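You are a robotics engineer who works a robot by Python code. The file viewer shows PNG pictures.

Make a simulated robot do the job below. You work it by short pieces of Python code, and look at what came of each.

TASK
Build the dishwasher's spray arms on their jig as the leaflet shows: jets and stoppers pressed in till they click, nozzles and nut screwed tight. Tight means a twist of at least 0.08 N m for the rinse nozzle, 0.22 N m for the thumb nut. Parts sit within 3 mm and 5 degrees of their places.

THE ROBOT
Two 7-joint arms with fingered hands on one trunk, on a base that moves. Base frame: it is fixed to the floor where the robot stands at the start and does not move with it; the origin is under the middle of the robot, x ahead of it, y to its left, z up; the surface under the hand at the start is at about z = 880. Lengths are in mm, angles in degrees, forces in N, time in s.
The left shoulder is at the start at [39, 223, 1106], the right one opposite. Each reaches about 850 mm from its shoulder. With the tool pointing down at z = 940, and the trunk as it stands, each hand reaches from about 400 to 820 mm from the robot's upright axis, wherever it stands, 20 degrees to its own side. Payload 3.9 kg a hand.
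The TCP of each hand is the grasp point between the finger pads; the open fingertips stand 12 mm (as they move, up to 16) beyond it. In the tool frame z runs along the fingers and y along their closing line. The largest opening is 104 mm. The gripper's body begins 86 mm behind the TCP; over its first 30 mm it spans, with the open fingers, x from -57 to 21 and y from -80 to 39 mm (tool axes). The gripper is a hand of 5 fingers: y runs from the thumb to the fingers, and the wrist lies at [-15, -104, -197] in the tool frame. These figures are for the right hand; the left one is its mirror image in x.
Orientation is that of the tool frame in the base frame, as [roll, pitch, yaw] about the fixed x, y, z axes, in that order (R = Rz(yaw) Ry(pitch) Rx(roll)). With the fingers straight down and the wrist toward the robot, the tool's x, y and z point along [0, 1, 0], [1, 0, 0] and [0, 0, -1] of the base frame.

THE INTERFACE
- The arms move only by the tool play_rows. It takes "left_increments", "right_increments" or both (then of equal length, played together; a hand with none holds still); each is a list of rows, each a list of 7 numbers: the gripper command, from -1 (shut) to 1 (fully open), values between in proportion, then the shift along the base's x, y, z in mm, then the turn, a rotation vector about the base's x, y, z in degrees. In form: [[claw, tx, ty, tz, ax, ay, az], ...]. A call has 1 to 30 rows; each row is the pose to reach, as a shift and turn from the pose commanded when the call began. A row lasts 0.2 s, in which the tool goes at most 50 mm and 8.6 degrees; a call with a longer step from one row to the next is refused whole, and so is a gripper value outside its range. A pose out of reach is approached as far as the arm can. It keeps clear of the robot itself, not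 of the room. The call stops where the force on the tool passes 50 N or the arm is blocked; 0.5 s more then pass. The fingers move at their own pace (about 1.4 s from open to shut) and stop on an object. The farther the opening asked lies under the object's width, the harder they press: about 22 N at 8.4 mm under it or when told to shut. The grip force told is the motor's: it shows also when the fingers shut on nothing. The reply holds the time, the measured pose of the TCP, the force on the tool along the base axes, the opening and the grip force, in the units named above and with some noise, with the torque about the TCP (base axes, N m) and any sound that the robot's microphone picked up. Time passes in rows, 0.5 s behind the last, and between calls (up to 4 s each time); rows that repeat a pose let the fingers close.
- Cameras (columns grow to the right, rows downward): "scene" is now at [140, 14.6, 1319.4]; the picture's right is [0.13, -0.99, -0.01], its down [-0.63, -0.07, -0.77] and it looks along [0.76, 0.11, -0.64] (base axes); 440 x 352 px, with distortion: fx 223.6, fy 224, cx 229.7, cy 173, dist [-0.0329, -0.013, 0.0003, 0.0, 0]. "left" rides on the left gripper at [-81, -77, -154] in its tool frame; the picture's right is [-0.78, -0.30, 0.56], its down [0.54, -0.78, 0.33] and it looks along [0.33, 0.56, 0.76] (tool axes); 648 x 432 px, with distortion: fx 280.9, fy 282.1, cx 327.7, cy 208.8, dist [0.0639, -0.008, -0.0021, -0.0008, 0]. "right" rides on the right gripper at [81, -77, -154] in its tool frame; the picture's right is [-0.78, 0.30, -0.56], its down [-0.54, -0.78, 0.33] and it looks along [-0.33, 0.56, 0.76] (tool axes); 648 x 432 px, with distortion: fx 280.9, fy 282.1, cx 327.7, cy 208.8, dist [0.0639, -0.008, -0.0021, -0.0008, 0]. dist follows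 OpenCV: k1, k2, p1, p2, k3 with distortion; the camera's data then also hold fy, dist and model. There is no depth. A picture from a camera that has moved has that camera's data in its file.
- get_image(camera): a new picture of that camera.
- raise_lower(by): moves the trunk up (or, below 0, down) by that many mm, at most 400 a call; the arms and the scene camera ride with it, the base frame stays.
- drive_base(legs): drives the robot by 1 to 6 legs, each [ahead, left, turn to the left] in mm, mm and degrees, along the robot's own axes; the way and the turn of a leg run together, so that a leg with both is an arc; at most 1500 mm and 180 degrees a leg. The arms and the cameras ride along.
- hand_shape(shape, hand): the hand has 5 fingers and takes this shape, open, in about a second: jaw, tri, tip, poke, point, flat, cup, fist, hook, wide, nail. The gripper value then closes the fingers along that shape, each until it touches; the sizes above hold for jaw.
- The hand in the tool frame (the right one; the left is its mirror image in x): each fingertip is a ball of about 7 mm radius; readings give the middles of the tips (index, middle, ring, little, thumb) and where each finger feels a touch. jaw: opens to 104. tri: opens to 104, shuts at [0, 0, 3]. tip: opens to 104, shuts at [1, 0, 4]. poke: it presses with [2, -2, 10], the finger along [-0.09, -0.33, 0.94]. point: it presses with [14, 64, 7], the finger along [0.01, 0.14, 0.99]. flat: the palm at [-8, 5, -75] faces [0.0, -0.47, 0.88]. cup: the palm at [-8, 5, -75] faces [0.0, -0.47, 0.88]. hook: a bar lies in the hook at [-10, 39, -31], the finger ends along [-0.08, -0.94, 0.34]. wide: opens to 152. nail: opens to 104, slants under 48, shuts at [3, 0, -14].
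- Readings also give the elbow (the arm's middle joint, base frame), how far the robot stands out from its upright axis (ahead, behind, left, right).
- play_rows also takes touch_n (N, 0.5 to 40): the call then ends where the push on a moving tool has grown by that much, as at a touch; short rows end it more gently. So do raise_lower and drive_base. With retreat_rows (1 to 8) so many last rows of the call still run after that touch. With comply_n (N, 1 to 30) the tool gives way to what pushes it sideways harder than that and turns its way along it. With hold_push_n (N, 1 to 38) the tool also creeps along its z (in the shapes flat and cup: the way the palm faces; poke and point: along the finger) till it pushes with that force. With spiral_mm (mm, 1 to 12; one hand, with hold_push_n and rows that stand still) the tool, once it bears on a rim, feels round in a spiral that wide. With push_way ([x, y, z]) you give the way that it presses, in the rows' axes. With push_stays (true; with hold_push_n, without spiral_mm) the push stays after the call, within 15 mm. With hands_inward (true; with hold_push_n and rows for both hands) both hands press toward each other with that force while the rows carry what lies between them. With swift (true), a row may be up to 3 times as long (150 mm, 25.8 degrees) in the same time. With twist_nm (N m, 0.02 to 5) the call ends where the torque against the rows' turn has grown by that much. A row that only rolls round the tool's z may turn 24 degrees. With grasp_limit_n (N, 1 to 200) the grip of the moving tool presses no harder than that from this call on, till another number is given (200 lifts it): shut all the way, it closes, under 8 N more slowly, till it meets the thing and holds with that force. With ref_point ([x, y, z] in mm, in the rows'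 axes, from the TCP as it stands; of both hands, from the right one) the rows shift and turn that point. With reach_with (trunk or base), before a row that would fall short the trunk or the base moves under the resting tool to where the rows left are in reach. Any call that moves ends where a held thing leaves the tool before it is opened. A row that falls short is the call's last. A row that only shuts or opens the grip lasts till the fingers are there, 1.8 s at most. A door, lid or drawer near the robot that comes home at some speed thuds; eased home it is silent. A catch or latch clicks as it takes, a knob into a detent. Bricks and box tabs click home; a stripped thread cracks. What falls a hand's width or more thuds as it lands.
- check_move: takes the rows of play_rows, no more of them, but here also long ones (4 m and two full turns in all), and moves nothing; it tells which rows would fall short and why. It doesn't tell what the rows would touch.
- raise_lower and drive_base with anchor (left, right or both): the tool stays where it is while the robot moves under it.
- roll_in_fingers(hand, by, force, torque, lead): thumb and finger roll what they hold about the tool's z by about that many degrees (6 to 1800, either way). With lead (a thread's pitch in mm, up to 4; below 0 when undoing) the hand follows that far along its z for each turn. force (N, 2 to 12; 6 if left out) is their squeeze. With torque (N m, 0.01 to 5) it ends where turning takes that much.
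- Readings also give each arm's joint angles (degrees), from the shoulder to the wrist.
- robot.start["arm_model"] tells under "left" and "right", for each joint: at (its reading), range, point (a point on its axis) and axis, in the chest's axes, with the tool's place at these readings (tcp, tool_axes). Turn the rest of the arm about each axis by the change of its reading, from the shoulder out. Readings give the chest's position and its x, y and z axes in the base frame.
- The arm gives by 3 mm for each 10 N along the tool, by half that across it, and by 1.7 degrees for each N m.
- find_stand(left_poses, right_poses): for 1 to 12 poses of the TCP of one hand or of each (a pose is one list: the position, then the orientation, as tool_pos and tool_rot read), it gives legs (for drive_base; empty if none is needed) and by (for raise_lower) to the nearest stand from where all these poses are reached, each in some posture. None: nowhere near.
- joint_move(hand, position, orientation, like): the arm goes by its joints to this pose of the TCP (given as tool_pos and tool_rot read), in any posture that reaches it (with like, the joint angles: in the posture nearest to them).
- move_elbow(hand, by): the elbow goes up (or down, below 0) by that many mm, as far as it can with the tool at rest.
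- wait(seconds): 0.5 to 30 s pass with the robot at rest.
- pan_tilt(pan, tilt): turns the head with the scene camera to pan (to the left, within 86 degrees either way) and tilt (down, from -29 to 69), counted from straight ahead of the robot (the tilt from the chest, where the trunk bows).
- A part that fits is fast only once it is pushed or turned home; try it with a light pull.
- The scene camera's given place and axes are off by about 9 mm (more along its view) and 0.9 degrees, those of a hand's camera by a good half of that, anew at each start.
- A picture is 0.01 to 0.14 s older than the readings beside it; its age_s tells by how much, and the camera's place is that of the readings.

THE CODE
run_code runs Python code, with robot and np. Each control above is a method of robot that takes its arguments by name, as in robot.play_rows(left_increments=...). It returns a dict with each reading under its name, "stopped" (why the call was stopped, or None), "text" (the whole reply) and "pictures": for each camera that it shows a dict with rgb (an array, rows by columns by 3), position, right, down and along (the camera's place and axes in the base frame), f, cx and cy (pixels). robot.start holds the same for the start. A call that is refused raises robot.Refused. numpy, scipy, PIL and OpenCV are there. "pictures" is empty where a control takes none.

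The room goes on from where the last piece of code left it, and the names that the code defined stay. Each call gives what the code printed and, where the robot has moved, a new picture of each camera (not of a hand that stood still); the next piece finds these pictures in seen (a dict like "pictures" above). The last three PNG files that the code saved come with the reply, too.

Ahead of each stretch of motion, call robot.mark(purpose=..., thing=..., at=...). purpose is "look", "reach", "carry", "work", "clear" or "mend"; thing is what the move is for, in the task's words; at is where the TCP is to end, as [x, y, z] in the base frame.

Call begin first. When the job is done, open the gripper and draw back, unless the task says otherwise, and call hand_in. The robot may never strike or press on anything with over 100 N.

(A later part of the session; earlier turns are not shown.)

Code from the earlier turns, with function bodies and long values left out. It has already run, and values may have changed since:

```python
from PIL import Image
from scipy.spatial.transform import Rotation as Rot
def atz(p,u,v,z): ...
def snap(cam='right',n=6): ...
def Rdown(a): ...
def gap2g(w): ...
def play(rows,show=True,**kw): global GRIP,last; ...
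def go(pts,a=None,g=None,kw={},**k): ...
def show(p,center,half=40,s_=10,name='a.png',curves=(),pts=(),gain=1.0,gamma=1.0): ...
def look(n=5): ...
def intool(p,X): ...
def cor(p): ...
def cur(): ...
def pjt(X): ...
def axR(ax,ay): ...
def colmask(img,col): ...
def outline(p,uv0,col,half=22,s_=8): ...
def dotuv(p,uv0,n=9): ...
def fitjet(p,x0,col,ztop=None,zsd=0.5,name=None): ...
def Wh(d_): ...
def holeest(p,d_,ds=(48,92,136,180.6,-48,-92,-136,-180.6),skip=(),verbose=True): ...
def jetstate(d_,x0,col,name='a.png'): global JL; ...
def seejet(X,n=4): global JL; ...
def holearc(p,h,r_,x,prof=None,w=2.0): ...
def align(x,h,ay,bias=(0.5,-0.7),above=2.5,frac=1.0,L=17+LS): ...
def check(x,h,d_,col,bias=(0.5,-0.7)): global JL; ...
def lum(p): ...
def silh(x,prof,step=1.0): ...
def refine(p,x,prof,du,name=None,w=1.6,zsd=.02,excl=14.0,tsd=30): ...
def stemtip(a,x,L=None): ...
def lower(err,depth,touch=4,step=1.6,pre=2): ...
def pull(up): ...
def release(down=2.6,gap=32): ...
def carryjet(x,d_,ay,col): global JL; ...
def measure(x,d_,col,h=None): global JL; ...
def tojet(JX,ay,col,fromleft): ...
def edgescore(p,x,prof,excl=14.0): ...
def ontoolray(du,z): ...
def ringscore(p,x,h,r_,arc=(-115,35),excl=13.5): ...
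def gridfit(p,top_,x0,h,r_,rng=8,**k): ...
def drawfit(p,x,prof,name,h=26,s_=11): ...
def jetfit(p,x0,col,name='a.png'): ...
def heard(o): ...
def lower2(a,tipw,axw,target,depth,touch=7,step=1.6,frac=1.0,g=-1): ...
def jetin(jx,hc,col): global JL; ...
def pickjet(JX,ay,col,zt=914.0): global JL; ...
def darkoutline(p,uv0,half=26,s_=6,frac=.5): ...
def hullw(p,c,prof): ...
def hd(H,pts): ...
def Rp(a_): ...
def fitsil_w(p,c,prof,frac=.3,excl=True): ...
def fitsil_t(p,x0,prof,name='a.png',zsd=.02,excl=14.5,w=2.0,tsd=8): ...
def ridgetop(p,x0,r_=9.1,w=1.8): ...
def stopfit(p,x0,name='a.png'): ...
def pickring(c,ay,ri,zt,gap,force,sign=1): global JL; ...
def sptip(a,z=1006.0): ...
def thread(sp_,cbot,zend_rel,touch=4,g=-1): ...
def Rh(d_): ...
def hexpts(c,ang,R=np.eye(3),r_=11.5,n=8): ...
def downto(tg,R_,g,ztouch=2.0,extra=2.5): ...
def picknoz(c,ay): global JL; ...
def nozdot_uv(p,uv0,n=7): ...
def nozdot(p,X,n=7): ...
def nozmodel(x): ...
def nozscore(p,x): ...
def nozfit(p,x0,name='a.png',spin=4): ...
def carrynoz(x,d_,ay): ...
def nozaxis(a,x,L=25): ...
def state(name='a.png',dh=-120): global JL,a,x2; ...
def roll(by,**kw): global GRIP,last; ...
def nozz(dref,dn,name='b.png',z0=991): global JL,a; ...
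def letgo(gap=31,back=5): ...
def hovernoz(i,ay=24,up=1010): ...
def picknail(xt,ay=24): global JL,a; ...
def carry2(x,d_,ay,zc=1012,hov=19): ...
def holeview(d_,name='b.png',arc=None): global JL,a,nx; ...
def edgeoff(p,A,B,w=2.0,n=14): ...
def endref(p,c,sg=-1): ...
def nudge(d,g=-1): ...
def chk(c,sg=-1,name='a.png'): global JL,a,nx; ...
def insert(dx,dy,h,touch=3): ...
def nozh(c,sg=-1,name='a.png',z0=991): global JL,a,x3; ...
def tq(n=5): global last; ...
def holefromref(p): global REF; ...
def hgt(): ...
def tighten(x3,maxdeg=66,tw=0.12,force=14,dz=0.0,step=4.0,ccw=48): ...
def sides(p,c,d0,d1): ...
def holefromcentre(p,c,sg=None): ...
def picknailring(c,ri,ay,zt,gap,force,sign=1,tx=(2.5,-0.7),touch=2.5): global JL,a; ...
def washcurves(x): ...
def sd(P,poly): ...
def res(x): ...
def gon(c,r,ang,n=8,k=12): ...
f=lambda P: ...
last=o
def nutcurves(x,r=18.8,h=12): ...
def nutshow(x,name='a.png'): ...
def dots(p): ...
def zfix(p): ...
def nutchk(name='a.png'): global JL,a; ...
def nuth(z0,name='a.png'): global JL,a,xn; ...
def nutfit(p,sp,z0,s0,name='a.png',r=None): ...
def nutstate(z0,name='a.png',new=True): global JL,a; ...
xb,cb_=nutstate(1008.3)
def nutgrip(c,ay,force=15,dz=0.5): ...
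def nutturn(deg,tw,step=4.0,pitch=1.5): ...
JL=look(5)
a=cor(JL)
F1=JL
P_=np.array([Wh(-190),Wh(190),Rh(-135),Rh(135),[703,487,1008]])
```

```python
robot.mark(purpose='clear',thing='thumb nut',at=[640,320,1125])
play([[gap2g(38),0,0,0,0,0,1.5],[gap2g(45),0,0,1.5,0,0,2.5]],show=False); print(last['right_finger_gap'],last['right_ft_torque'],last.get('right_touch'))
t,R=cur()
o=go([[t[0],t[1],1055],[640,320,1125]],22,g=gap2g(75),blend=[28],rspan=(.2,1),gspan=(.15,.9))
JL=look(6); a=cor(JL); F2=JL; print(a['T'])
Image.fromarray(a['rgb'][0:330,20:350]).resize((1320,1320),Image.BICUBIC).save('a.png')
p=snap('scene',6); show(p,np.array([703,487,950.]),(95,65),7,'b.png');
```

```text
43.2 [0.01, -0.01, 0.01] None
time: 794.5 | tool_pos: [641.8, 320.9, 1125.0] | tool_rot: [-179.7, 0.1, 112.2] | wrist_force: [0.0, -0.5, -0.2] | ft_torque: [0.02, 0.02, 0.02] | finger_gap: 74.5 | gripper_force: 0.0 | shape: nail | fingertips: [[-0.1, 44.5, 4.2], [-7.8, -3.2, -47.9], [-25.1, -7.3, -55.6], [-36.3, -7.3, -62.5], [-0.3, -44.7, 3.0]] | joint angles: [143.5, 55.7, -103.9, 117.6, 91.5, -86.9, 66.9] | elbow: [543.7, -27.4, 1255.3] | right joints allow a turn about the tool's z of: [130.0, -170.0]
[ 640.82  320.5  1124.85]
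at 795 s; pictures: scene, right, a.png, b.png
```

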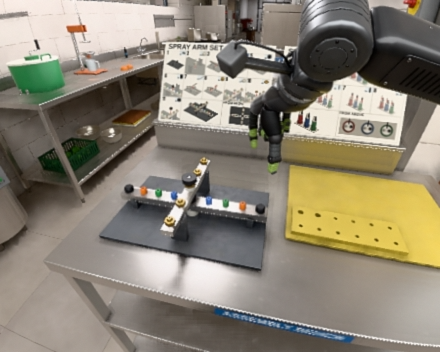

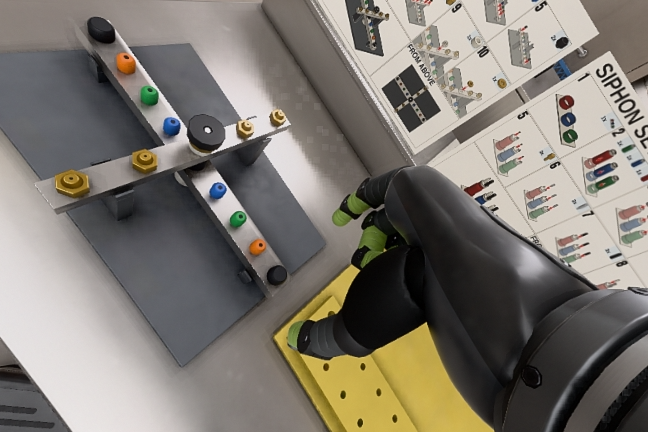

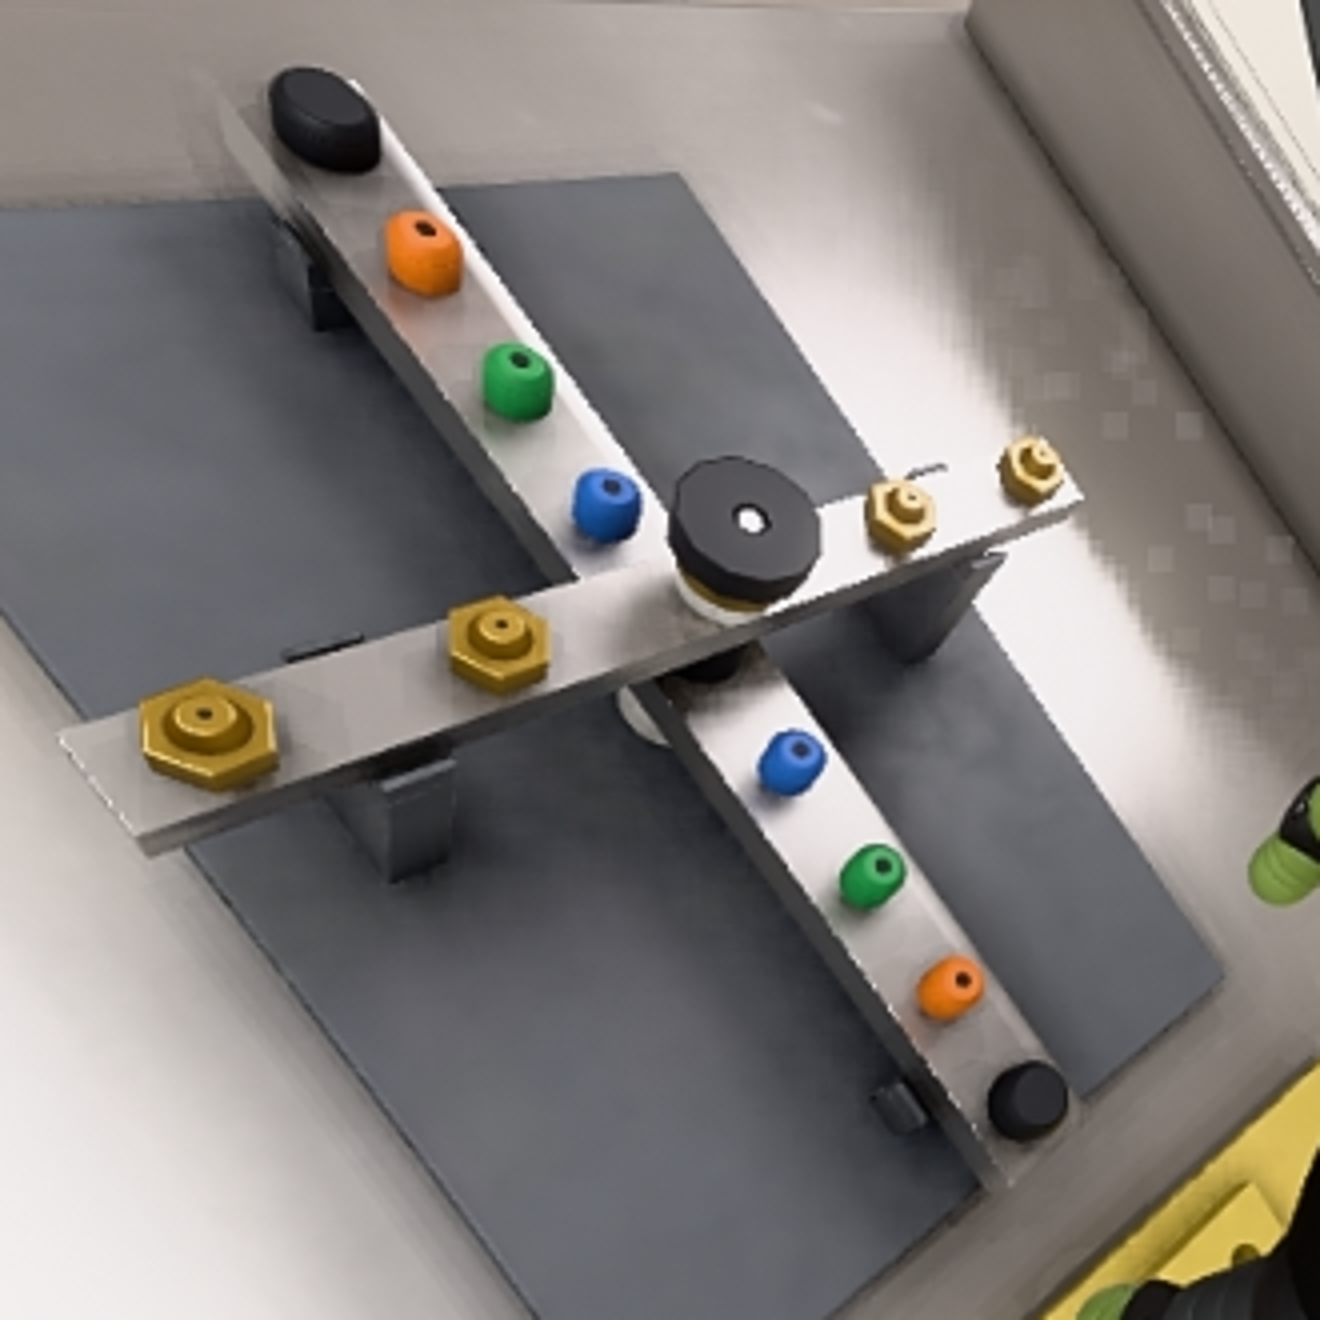

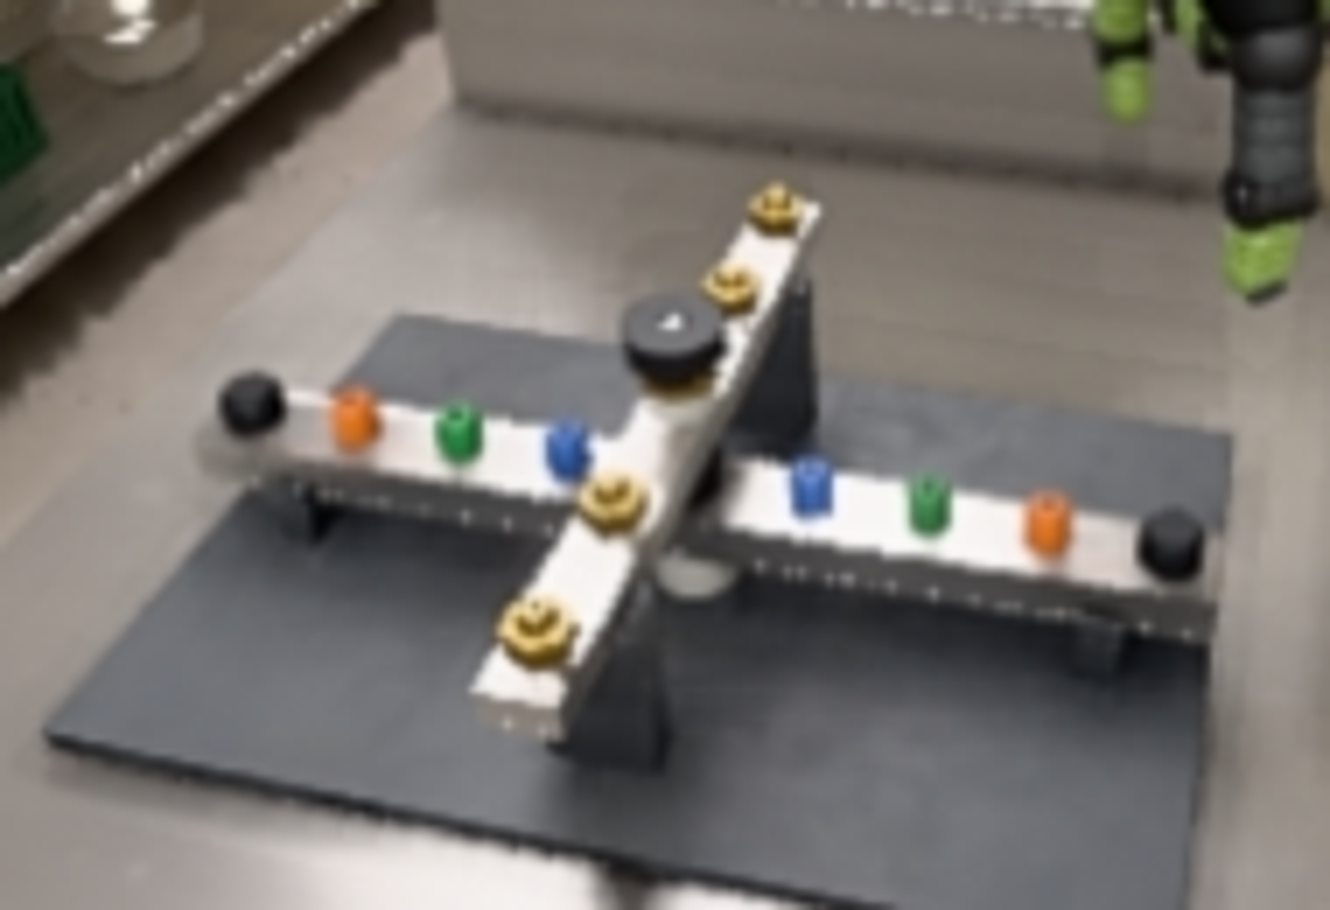

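```python
f=lambda P:(np.array(P,float)+.5)/4-.5+[20,0]
nz=[atz(a,*nozdot_uv(a,p,2),989.4) for p in f([(205,714),(501,625),(912,498),(1042,455)])]
jt=[atz(a,*p,948.4) for p in f([(426,229),(520,360),(612,486),(800,750),(883,866),(963,979)])]
nt=atz(a,*f([(749,520)])[0],1006.5)
for name,Ps in (('nozzles',nz),('jets',jt)):
    Ps=np.array(Ps); c=Ps.mean(0); u=np.linalg.svd(Ps-c)[2][0]; u*=np.sign(u[:2].sum()); n=np.array([-u[1],u[0],0])
    print(name,'centre',c,'yaw',np.degrees(np.arctan2(u[1],u[0])).round(1),'along',(Ps-c)@u,'across',(Ps-c)@n)
print('nut',nt)
pl=[atz(a,*p,890) for p in f([(680,172),(1223,975)])]; d=pl[0]-pl[1]; print('plate edge yaw',np.degrees(np.arctan2(d[1],d[0])))
im=Image.fromarray(a['rgb'][0:150,330:600]).resize((1350,750),Image.BICUBIC); im.save('a.png')
show(a,np.array([703,487,985.]),(34,34),13,'b.png',gamma=.7);
```

```text
nozzles centre [704.55 489.   989.4 ] yaw -4.3 along [-121.65  -63.46   60.64  124.47] across [ 0.27  0.04 -1.16  0.85]
jets centre [703.99 488.85 948.4 ] yaw 85.6 along [ 136.27   92.28   48.33  -48.16  -92.43 -136.3 ] across [-0.14  0.15 -0.08  0.23  0.01 -0.16]
nut [ 703.42  488.37 1006.5 ]
plate edge yaw 85.01007888474241
at 795 s; pictures: a.png, b.png
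```

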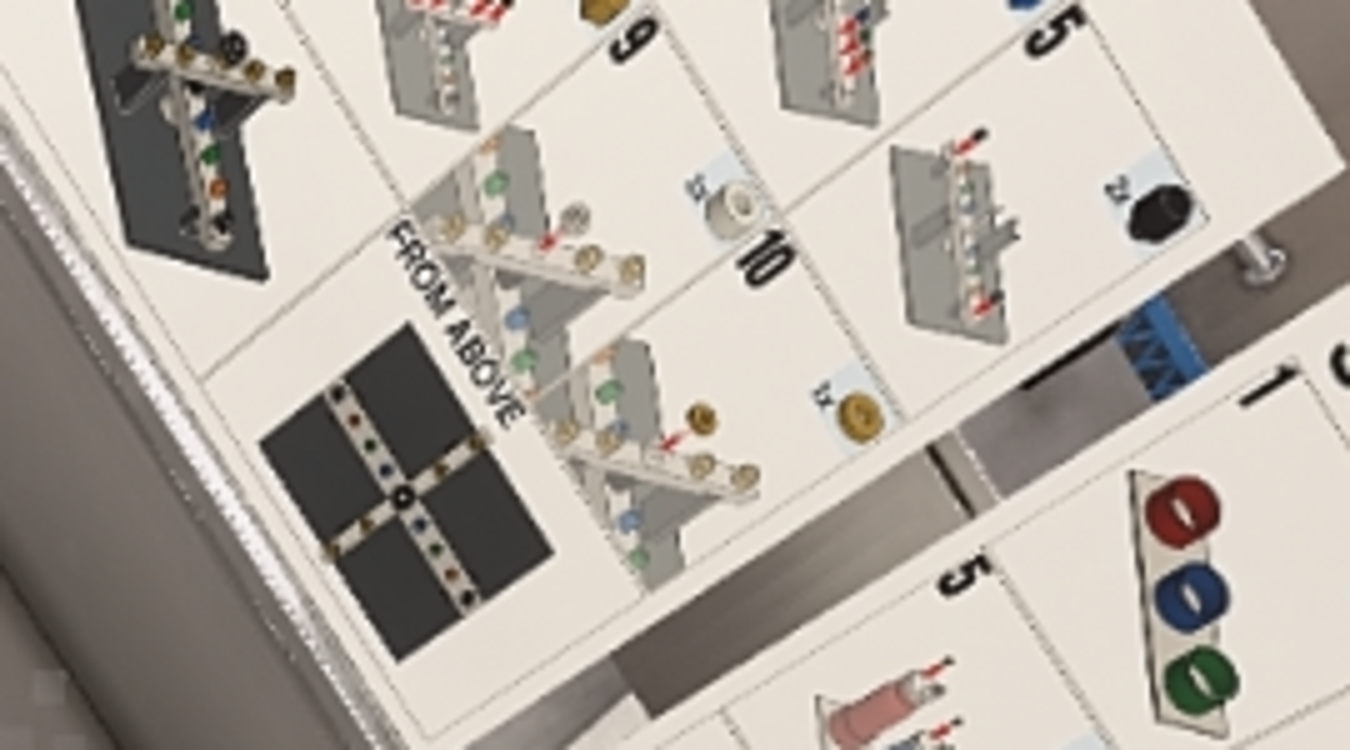

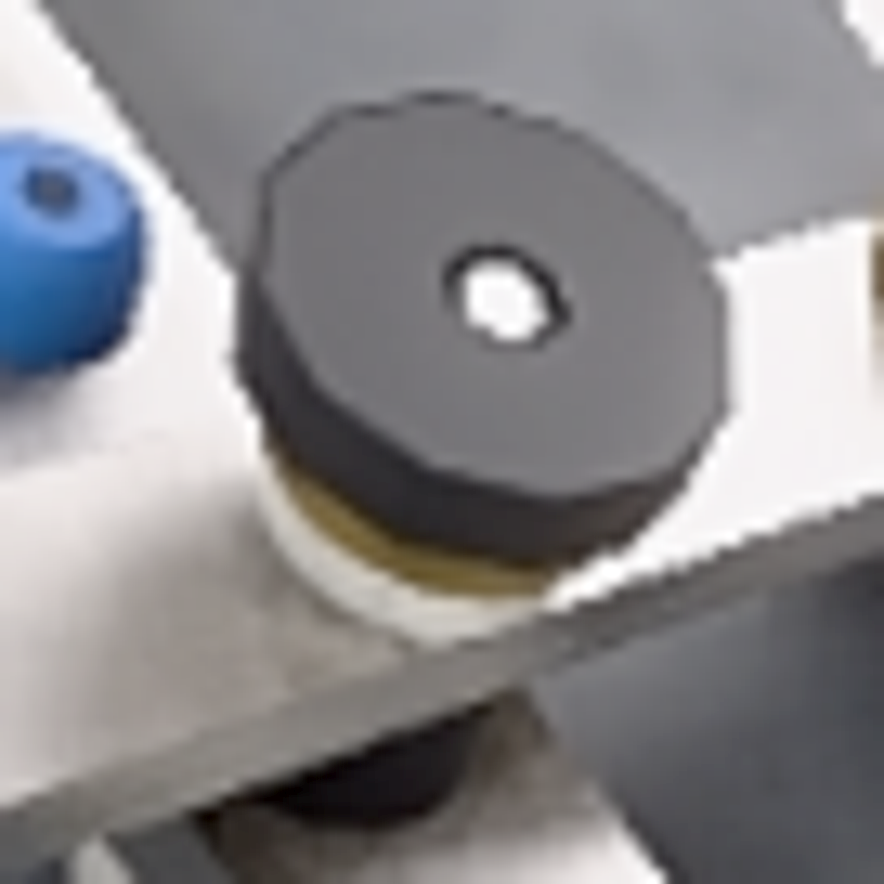

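```python
u=np.array([np.cos(np.radians(-4.6)),np.sin(np.radians(-4.6)),0]); C0=nz[1]+u*62
ex=[C0+u*d for d in (62,120)]
show(a,C0+u*91,(36,22),16,'a.png',pts=ex+[nz[3]],gamma=1.2)
q=cor(F1); D_=[]
for d in (-62,62,120):
    c=np.array([703.3,487.3,989.4])+u*d; uv=nozdot(q,c,4); D_.append(atz(q,*uv,989.4))
D_=np.array(D_); print(D_, np.linalg.norm(np.diff(D_,axis=0),axis=1))
show(q,D_[1:].mean(0)-[0,0,8],(40,60),8,'b.png',pts=list(D_[1:]),curves=[hexpts(p-[0,0,17.2],-4.6+0,np.eye(3),11.5,6) for p in D_[1:]],gamma=.8);
```

```text
[[641.75 492.81 989.4 ]
 [765.59 482.99 989.4 ]
 [823.44 478.34 989.4 ]] [124.22  58.04]
at 795 s; pictures: a.png, b.png
```

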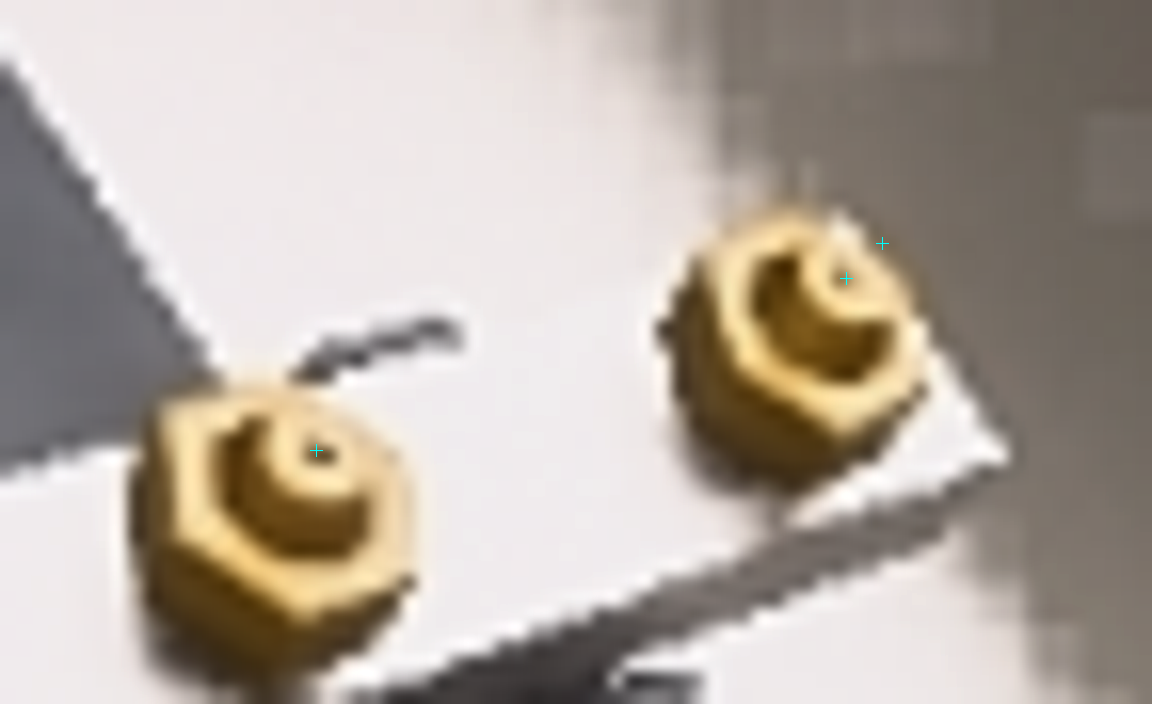

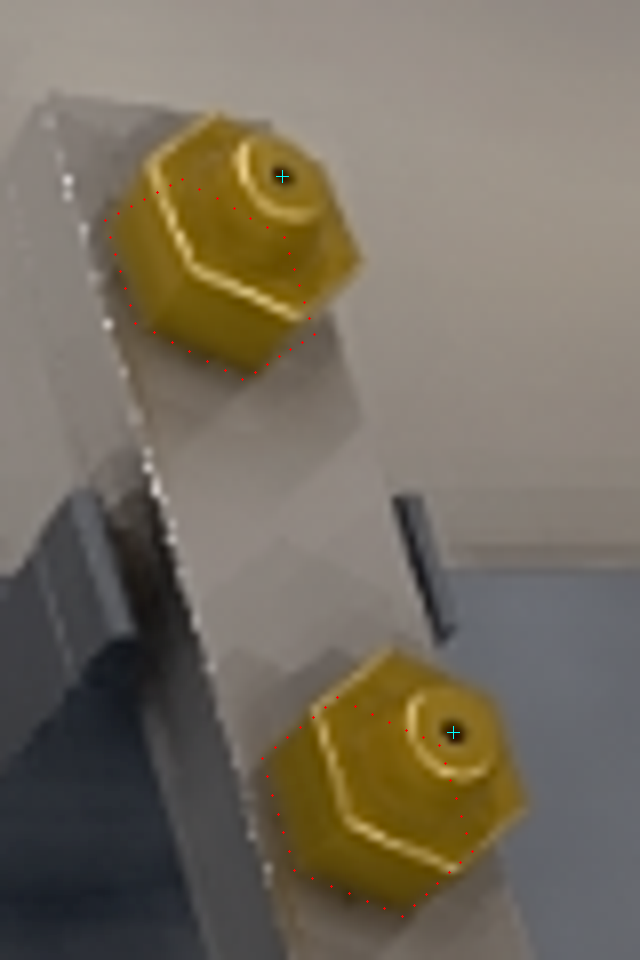

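Request:
hand_in()

```text
Handed in.
```

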